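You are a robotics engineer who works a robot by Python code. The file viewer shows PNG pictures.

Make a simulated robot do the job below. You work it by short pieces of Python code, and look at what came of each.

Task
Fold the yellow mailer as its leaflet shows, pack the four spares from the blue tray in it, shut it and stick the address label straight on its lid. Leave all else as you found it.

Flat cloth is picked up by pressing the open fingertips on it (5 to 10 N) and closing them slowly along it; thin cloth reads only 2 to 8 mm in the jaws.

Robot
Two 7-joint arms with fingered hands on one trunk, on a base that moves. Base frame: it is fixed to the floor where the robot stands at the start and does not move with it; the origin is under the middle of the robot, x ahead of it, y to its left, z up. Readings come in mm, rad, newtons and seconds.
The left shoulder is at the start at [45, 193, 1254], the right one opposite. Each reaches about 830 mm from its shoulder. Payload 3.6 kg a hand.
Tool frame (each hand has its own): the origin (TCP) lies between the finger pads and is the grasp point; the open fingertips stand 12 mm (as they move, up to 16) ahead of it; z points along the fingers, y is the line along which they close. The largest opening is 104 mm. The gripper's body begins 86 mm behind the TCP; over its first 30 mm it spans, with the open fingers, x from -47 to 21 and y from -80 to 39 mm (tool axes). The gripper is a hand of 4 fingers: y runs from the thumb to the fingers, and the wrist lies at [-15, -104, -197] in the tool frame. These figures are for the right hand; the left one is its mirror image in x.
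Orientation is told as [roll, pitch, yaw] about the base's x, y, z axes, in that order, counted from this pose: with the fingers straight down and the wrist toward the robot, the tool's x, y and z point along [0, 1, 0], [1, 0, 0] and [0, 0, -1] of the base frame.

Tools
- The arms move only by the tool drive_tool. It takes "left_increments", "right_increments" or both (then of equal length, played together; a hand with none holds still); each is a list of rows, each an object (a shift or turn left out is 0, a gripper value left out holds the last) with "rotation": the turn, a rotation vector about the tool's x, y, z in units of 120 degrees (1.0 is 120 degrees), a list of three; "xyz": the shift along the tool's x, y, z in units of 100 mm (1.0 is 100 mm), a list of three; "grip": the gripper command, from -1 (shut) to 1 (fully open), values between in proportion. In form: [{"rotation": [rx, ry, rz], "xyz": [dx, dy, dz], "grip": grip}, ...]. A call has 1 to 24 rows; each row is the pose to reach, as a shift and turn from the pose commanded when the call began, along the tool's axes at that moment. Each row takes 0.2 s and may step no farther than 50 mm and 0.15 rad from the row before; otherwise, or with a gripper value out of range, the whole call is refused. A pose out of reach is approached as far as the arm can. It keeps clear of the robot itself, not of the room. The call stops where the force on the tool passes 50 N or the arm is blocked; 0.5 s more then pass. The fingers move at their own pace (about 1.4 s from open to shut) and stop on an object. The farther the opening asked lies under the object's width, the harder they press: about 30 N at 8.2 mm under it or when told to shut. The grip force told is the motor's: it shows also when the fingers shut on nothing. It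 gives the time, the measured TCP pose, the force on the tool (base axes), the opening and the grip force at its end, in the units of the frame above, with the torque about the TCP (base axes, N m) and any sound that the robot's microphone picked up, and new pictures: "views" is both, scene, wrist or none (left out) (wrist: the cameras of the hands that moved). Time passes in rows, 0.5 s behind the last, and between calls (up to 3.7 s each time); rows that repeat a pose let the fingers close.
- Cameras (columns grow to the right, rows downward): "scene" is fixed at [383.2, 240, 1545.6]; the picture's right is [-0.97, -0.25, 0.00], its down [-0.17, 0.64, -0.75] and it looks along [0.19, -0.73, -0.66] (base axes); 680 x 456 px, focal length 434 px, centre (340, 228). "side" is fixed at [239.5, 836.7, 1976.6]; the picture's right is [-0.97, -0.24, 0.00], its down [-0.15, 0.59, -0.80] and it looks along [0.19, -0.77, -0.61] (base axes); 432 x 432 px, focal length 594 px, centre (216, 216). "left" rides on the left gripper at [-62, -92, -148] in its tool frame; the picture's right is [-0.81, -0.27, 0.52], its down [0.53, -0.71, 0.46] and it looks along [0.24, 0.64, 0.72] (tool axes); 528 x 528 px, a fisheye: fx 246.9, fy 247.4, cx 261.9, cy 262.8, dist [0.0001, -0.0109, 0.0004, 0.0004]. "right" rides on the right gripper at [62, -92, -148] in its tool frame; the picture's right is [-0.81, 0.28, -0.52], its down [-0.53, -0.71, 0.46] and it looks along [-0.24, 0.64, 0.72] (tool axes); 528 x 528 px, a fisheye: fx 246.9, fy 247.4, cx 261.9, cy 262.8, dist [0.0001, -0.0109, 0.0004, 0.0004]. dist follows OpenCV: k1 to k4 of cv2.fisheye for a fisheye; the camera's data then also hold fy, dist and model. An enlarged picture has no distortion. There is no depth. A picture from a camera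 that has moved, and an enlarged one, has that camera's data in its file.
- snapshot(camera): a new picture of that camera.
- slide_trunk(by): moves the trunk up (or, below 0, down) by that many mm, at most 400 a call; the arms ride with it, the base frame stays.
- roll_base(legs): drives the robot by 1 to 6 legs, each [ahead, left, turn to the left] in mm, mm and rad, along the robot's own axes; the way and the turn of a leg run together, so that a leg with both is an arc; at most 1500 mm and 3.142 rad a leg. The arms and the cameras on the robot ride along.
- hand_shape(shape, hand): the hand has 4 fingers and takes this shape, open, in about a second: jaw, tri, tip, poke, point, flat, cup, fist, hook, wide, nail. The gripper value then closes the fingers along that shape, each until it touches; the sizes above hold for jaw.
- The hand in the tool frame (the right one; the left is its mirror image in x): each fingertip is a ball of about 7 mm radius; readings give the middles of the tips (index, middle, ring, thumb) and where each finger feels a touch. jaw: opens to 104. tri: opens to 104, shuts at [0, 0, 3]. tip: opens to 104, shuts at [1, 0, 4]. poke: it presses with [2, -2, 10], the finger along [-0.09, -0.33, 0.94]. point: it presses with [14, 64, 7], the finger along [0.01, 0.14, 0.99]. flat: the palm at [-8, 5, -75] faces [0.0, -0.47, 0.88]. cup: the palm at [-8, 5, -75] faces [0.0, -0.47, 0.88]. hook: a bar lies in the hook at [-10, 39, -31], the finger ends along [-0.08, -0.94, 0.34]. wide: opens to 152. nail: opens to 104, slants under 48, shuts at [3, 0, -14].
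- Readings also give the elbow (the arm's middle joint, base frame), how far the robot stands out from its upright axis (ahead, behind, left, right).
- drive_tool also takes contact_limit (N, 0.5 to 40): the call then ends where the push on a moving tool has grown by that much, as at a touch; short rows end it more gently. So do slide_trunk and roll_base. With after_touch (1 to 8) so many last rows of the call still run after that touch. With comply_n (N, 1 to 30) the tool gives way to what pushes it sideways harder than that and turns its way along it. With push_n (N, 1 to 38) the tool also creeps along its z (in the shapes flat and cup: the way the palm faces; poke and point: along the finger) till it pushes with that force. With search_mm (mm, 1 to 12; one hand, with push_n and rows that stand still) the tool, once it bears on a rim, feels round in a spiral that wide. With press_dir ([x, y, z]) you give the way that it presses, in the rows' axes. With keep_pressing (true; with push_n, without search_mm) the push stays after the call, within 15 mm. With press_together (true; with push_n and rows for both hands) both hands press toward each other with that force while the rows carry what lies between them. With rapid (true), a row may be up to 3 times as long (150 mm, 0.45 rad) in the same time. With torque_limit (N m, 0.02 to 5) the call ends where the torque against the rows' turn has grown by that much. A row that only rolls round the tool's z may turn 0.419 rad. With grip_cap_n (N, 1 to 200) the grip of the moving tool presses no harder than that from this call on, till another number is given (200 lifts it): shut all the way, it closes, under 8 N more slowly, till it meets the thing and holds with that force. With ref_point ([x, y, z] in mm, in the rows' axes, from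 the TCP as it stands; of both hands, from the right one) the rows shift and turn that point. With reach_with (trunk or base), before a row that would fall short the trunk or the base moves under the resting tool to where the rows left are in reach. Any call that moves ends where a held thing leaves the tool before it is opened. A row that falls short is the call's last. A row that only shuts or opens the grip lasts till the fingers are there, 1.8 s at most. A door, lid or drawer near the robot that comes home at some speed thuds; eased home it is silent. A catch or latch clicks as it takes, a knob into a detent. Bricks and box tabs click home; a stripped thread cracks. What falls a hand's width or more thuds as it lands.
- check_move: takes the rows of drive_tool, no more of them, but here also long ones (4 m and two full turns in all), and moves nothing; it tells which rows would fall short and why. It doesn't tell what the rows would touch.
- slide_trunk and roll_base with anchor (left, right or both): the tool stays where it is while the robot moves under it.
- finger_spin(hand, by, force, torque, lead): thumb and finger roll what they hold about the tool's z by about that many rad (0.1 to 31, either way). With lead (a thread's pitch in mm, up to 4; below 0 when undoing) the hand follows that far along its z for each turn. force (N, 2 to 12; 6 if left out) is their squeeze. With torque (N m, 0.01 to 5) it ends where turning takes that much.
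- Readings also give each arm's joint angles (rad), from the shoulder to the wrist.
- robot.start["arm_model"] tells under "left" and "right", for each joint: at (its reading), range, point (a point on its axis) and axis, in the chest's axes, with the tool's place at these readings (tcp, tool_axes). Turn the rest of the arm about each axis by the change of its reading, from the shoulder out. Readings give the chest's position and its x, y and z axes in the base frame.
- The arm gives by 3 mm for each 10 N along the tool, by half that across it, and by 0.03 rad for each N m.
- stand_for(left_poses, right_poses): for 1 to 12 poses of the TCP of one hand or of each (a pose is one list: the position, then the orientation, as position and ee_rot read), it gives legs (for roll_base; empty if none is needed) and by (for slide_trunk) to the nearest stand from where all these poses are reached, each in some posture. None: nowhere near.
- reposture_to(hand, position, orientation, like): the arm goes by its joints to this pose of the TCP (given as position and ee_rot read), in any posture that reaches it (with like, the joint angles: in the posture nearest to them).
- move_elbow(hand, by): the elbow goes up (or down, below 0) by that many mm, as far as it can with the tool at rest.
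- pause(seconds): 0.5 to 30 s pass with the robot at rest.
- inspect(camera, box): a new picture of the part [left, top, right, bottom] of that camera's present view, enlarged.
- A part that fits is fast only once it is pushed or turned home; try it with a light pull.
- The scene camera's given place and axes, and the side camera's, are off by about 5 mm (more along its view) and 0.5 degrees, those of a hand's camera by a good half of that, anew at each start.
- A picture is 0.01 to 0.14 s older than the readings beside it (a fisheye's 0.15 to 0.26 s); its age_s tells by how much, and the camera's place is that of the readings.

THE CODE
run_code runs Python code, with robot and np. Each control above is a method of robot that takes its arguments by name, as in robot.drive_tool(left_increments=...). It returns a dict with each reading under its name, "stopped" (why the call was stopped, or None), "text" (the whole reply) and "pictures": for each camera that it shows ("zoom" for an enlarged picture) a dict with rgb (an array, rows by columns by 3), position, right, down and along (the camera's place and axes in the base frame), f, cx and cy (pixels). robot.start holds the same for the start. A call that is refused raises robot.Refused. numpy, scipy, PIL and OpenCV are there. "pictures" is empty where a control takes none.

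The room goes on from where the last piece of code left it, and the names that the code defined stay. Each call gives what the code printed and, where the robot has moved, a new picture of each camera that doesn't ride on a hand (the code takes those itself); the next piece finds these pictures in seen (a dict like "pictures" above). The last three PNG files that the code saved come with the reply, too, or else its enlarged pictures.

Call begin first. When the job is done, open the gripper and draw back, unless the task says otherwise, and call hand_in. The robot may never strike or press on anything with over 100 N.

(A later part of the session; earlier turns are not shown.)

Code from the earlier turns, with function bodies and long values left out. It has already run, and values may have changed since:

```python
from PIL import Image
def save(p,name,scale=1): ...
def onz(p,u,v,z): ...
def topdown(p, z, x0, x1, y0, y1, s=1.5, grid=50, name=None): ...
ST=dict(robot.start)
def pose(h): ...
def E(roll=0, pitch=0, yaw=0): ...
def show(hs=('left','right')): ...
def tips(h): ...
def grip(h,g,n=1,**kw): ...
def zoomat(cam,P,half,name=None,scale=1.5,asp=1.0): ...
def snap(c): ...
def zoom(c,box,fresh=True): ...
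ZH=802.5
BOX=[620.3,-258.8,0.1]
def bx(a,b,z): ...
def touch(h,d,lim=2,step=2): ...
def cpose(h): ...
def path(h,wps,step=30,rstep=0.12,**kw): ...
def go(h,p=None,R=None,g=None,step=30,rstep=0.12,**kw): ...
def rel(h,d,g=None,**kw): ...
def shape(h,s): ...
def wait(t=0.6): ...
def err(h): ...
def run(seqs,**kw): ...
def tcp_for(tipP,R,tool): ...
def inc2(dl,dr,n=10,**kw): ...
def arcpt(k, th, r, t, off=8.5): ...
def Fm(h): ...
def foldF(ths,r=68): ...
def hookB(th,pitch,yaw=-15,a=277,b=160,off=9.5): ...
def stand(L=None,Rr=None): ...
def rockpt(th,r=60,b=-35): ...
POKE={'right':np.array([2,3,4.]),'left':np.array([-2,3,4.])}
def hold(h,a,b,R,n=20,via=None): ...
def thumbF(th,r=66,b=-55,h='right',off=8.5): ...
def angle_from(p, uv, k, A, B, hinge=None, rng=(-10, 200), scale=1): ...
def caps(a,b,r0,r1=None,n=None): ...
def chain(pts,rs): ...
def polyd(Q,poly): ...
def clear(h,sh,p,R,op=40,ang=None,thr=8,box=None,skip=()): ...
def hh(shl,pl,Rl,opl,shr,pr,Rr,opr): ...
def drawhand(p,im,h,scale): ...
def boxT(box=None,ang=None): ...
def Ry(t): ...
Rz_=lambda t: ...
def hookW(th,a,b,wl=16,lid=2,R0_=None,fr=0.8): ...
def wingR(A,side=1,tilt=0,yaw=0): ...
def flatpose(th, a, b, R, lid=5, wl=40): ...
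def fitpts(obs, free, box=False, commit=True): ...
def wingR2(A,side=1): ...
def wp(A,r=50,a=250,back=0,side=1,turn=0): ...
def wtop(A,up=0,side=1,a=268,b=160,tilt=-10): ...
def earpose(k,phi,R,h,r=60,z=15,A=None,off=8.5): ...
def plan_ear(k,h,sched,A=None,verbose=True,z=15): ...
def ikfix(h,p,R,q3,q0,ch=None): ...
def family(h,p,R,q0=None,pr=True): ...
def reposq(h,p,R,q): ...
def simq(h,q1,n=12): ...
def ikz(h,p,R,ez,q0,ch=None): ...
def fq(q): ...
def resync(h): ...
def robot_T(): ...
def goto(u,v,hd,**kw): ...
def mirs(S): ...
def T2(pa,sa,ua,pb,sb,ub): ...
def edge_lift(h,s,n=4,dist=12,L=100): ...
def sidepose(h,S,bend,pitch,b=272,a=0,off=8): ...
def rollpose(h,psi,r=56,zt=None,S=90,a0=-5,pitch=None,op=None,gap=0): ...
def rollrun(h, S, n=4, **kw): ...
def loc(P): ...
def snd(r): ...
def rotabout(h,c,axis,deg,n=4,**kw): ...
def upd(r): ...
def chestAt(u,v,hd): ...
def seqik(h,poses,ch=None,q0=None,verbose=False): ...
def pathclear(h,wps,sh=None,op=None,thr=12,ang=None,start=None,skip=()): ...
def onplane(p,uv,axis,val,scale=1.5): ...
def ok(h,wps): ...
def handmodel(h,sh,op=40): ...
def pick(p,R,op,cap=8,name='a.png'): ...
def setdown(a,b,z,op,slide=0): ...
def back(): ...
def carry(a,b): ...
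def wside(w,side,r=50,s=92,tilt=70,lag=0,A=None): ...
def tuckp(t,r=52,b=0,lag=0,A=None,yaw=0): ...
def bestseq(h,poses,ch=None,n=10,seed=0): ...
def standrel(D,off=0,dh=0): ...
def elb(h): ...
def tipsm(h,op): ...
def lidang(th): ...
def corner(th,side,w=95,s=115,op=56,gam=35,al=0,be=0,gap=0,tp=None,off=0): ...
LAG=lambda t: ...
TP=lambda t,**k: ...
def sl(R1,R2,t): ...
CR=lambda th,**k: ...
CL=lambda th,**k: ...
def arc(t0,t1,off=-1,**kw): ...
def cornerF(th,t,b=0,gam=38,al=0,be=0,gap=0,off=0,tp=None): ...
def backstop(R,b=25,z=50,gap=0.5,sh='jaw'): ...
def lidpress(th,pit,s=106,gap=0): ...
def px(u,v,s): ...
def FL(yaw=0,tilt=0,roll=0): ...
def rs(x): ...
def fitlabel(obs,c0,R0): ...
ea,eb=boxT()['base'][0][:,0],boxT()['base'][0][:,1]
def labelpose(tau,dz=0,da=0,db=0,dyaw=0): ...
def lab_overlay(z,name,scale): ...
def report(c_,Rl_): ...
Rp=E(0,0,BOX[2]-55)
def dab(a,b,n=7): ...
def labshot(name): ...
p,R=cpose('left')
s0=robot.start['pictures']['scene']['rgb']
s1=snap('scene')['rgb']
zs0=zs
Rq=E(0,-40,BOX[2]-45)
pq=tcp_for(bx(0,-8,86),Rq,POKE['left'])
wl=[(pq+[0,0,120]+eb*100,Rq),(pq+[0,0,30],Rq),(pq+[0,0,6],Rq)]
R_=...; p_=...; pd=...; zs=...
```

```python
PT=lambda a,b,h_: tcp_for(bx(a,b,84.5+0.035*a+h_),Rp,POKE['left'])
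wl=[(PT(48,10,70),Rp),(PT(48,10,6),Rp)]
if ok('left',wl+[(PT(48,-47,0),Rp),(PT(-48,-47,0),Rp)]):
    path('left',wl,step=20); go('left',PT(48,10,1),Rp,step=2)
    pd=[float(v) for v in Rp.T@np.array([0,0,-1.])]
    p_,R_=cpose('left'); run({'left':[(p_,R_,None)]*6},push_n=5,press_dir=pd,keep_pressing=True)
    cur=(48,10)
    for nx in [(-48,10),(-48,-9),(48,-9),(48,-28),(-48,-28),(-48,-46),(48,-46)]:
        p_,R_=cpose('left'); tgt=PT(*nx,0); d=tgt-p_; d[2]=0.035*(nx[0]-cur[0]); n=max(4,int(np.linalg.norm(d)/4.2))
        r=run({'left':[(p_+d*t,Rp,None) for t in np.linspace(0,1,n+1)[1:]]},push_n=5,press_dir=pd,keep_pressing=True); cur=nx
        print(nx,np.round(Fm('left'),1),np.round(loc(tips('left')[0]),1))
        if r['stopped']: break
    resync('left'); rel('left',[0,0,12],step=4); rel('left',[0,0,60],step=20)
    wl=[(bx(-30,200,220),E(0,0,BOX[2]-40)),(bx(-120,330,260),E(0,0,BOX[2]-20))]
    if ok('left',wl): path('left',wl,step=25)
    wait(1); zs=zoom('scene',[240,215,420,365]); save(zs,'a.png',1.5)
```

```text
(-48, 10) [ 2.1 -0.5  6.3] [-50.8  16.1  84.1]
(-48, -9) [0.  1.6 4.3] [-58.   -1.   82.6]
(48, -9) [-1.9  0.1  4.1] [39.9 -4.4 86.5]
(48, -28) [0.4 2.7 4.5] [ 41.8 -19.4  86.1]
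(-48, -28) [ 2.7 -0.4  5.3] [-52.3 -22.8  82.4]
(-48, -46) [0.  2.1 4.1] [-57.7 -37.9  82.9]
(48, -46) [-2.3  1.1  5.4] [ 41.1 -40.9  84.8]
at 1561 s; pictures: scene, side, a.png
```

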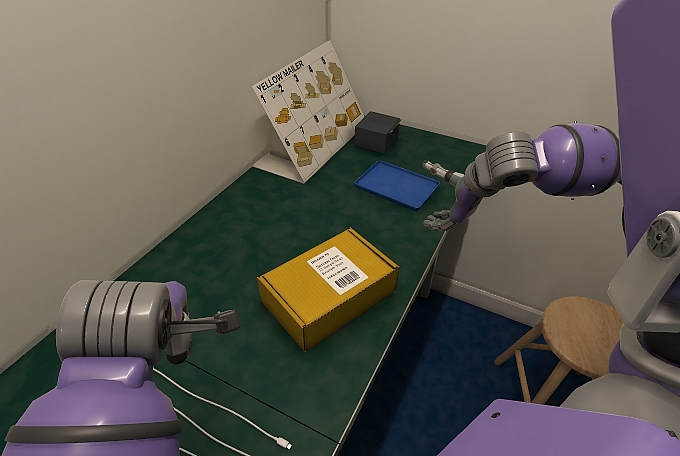

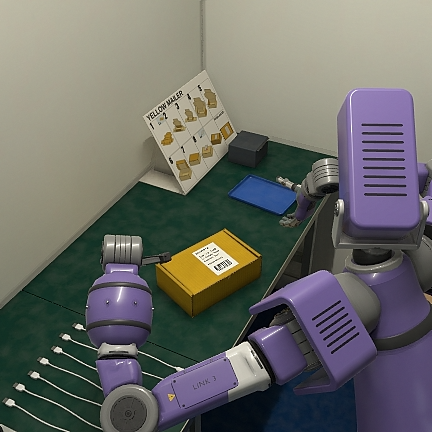

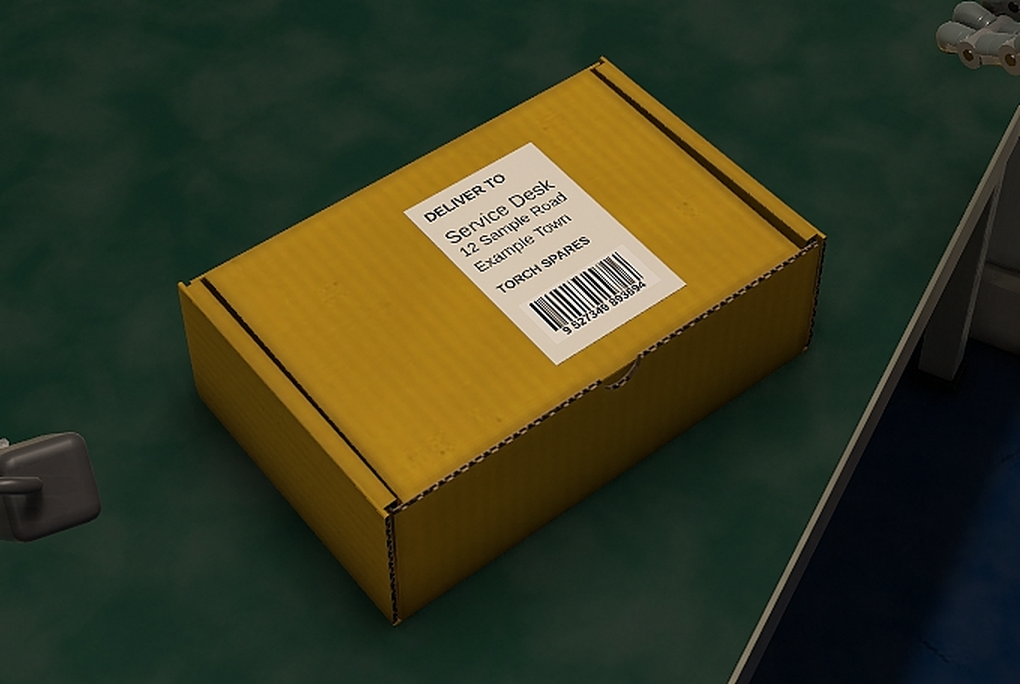

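```python
shape('left','jaw'); grip('left',1,n=2); grip('right',1,n=2)
goto(0,40,-15); wait(30); show()
zs=zoom('scene',[240,215,420,365]); save(zs,'a.png',1.5)
Lq=np.array([loc(onz(zs,*px(*c,1.5),ZH+z_)) for c,z_ in [((403,211),79.3),((531,142),79.3),((686,285),75.6),((557,365),75.6)]]); print(np.round(Lq,1),Lq.mean(0))
Bq=np.array([loc(onz(zs,*px(*c,1.5),ZH+80)) for c in [(206,278),(594,68)]])
ang_=lambda d: np.degrees(np.arctan2(d[1],d[0]))
print('label far edge',ang_(Lq[0]-Lq[1])-90,'near',ang_(Lq[3]-Lq[2])-90,'lid back edge',ang_(Bq[0]-Bq[1])-90)
Image.fromarray(np.vstack([robot.start['pictures']['scene']['rgb'],snap('scene')['rgb']])).resize((1020,1368)).save('b.png')
Image.fromarray(np.hstack([robot.start['pictures']['side']['rgb'],snap('side')['rgb']])).resize((1512,756)).save('c.png')
```

```text
None (array([-1.1, 42.9]), np.float64(-15.068790011940651))
left p [ 534.   214.3 1060.6] eul [  0.1  -0.1 -34.3] F [-0.2  0.5  0.3] open 100.5 gF 0.0 jaw q [1.14, 1.24, -0.3, 2.07, 1.34, -1.42, 0.28]
right p [ 461.3 -334.4 1017.6] eul [ 10.4  70.7 177. ] F [ 1.  -0.2 -0.6] open 101.1 gF 0.0 jaw q [1.72, 1.11, -1.26, 2.19, -2.19, 1.4, 1.01]
[[ 54.7  19.1  79.3]
 [ 53.8 -56.5  79.3]
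 [-59.8 -56.   75.6]
 [-59.6  18.9  75.6]] [ -2.7 -18.6  77.4]
label far edge -0.6240389809042597 near -0.18824467834987502 lid back edge 0.1116519269168208
at 1595 s; pictures: scene, side, a.png, b.png, c.png
```

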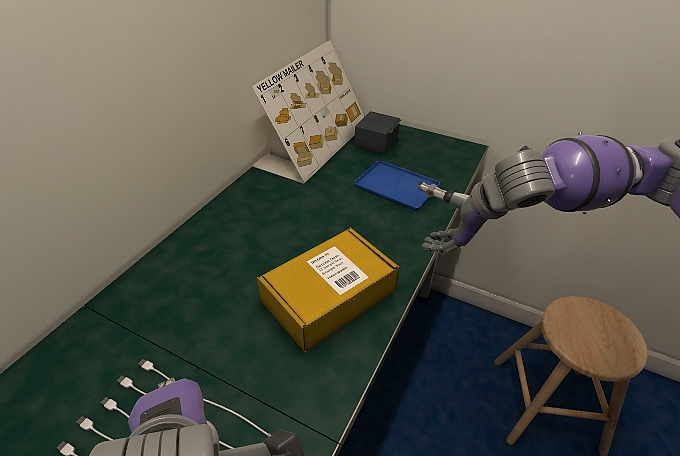

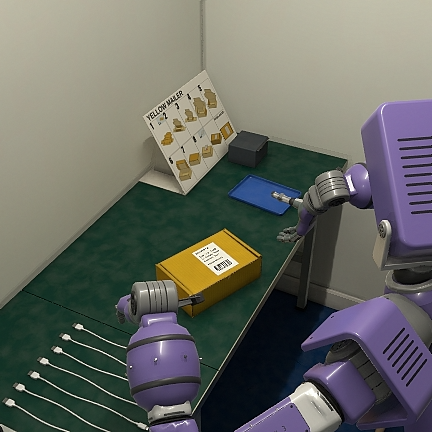

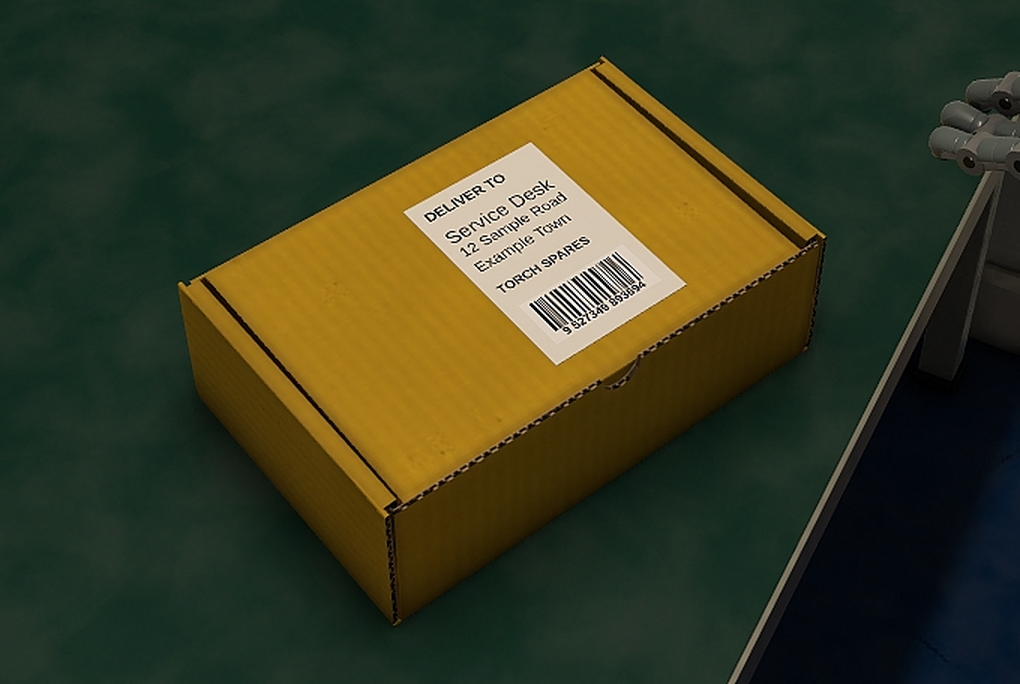

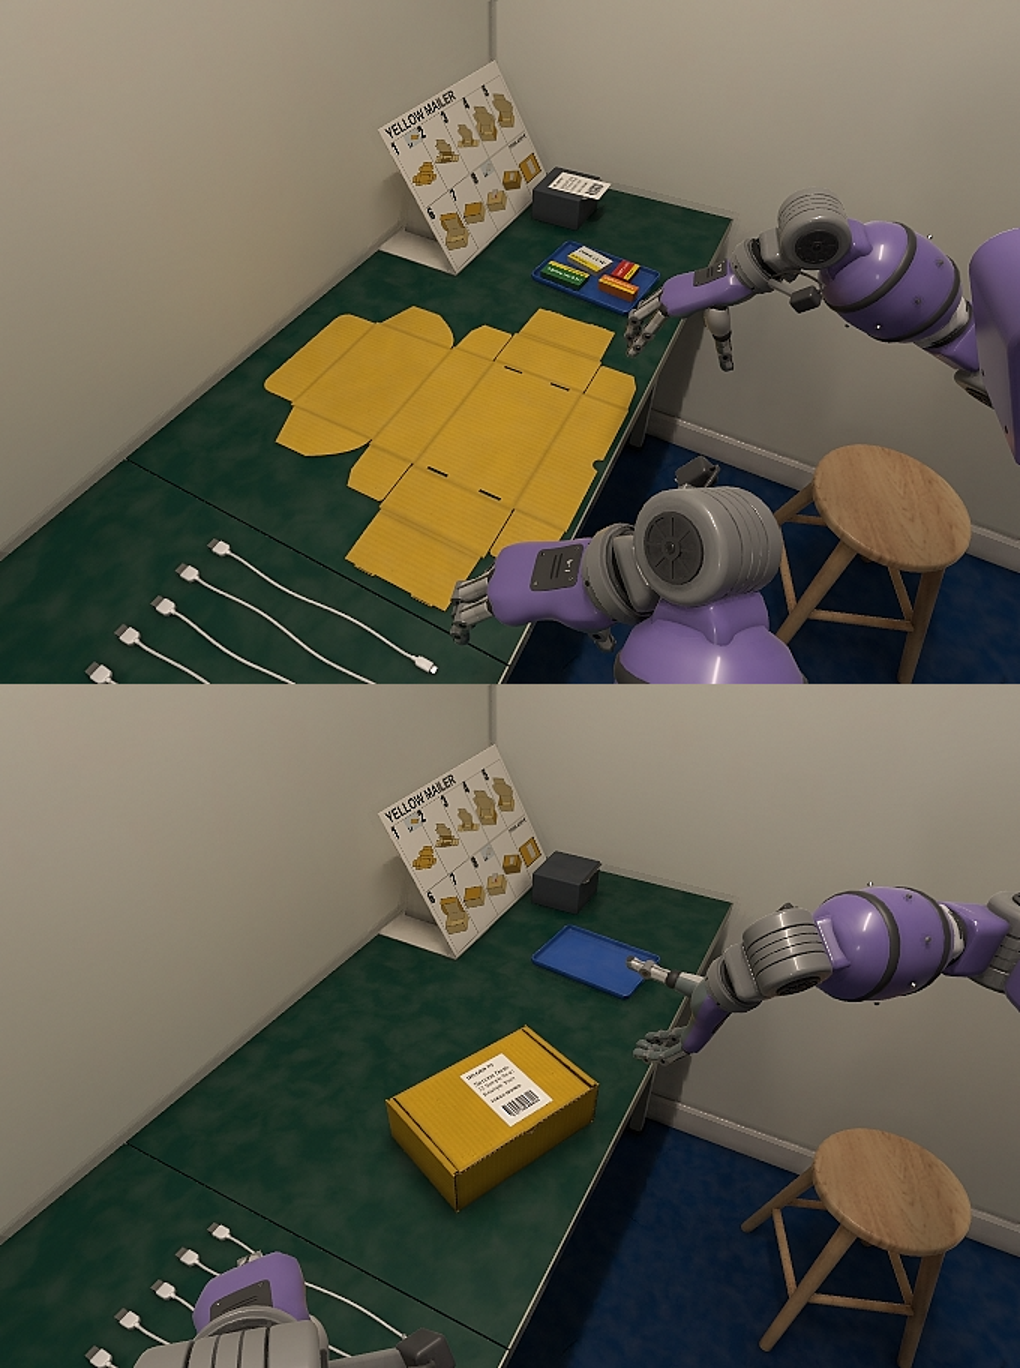

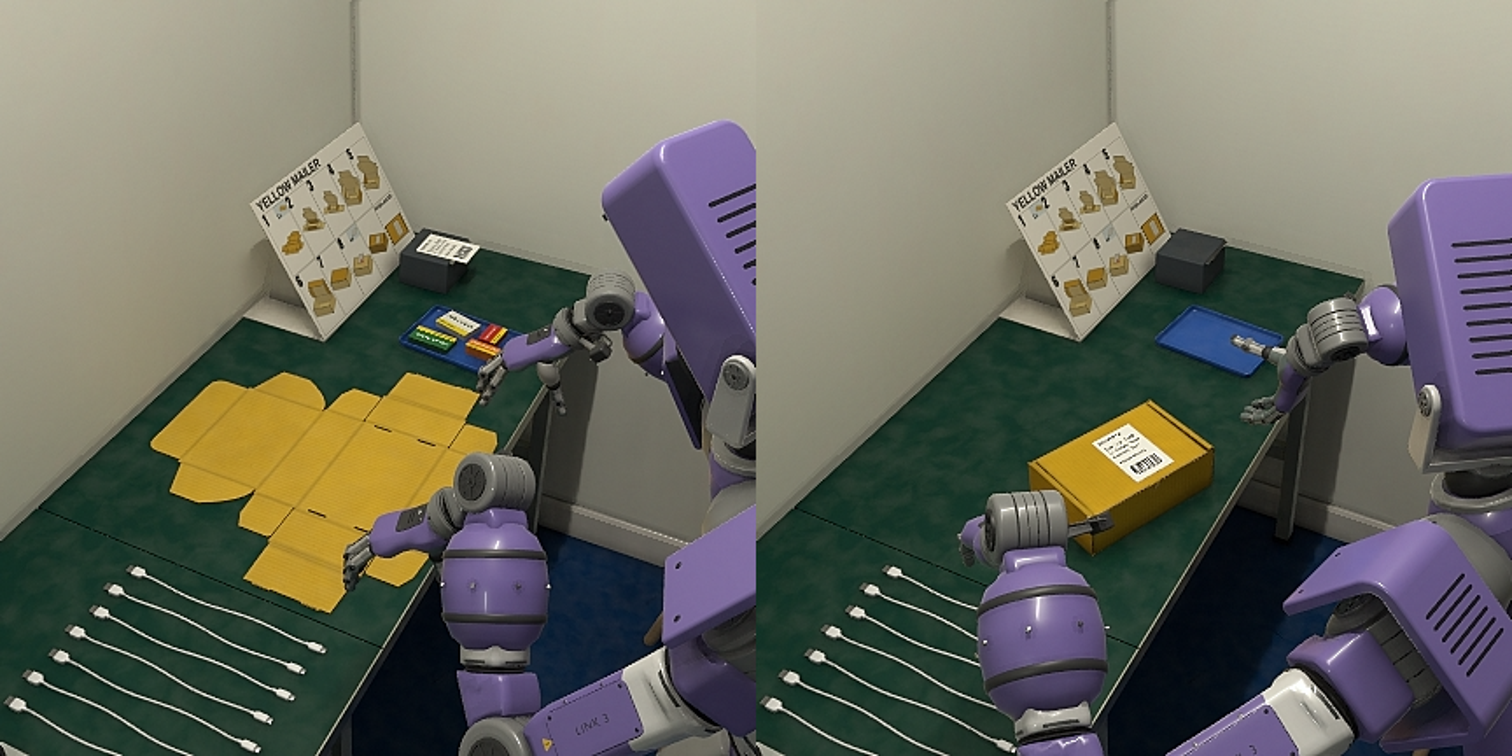

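```python
p,R=cpose('right'); w=[(p+[-30,-130,110],R)]
if ok('right',w): path('right',w,step=20)
wait(1); show()
```

```text
left p [ 534.   214.3 1060.6] eul [  0.1  -0.1 -34.3] F [-0.  -0.3  0.2] open 100.5 gF 0.0 jaw q [1.14, 1.24, -0.3, 2.07, 1.34, -1.42, 0.28]
right p [ 429.2 -462.3 1128.7] eul [ 10.4  70.7 177.2] F [-0.2 -0.3  0.3] open 101.1 gF 0.1 jaw q [1.86, 1.36, -1.07, 1.97, -1.83, 1.42, 0.53]
at 1598 s; pictures: scene, side
```

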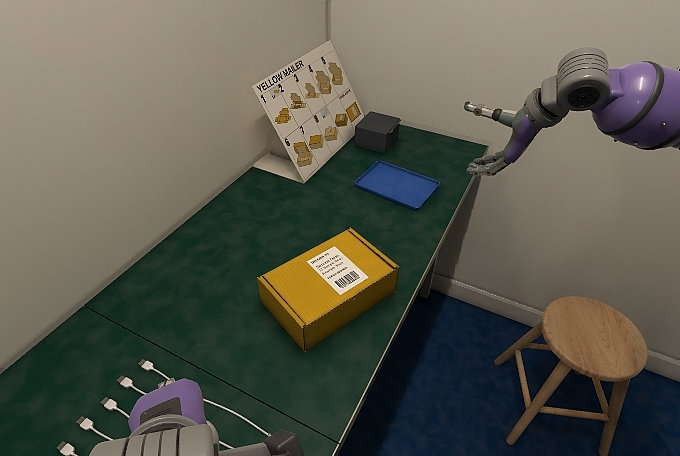

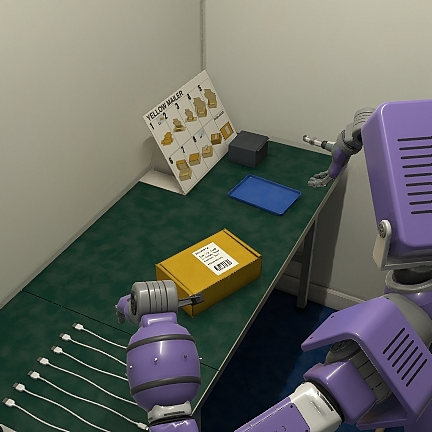

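Request:
hand_in()

```text
Handed in.
```

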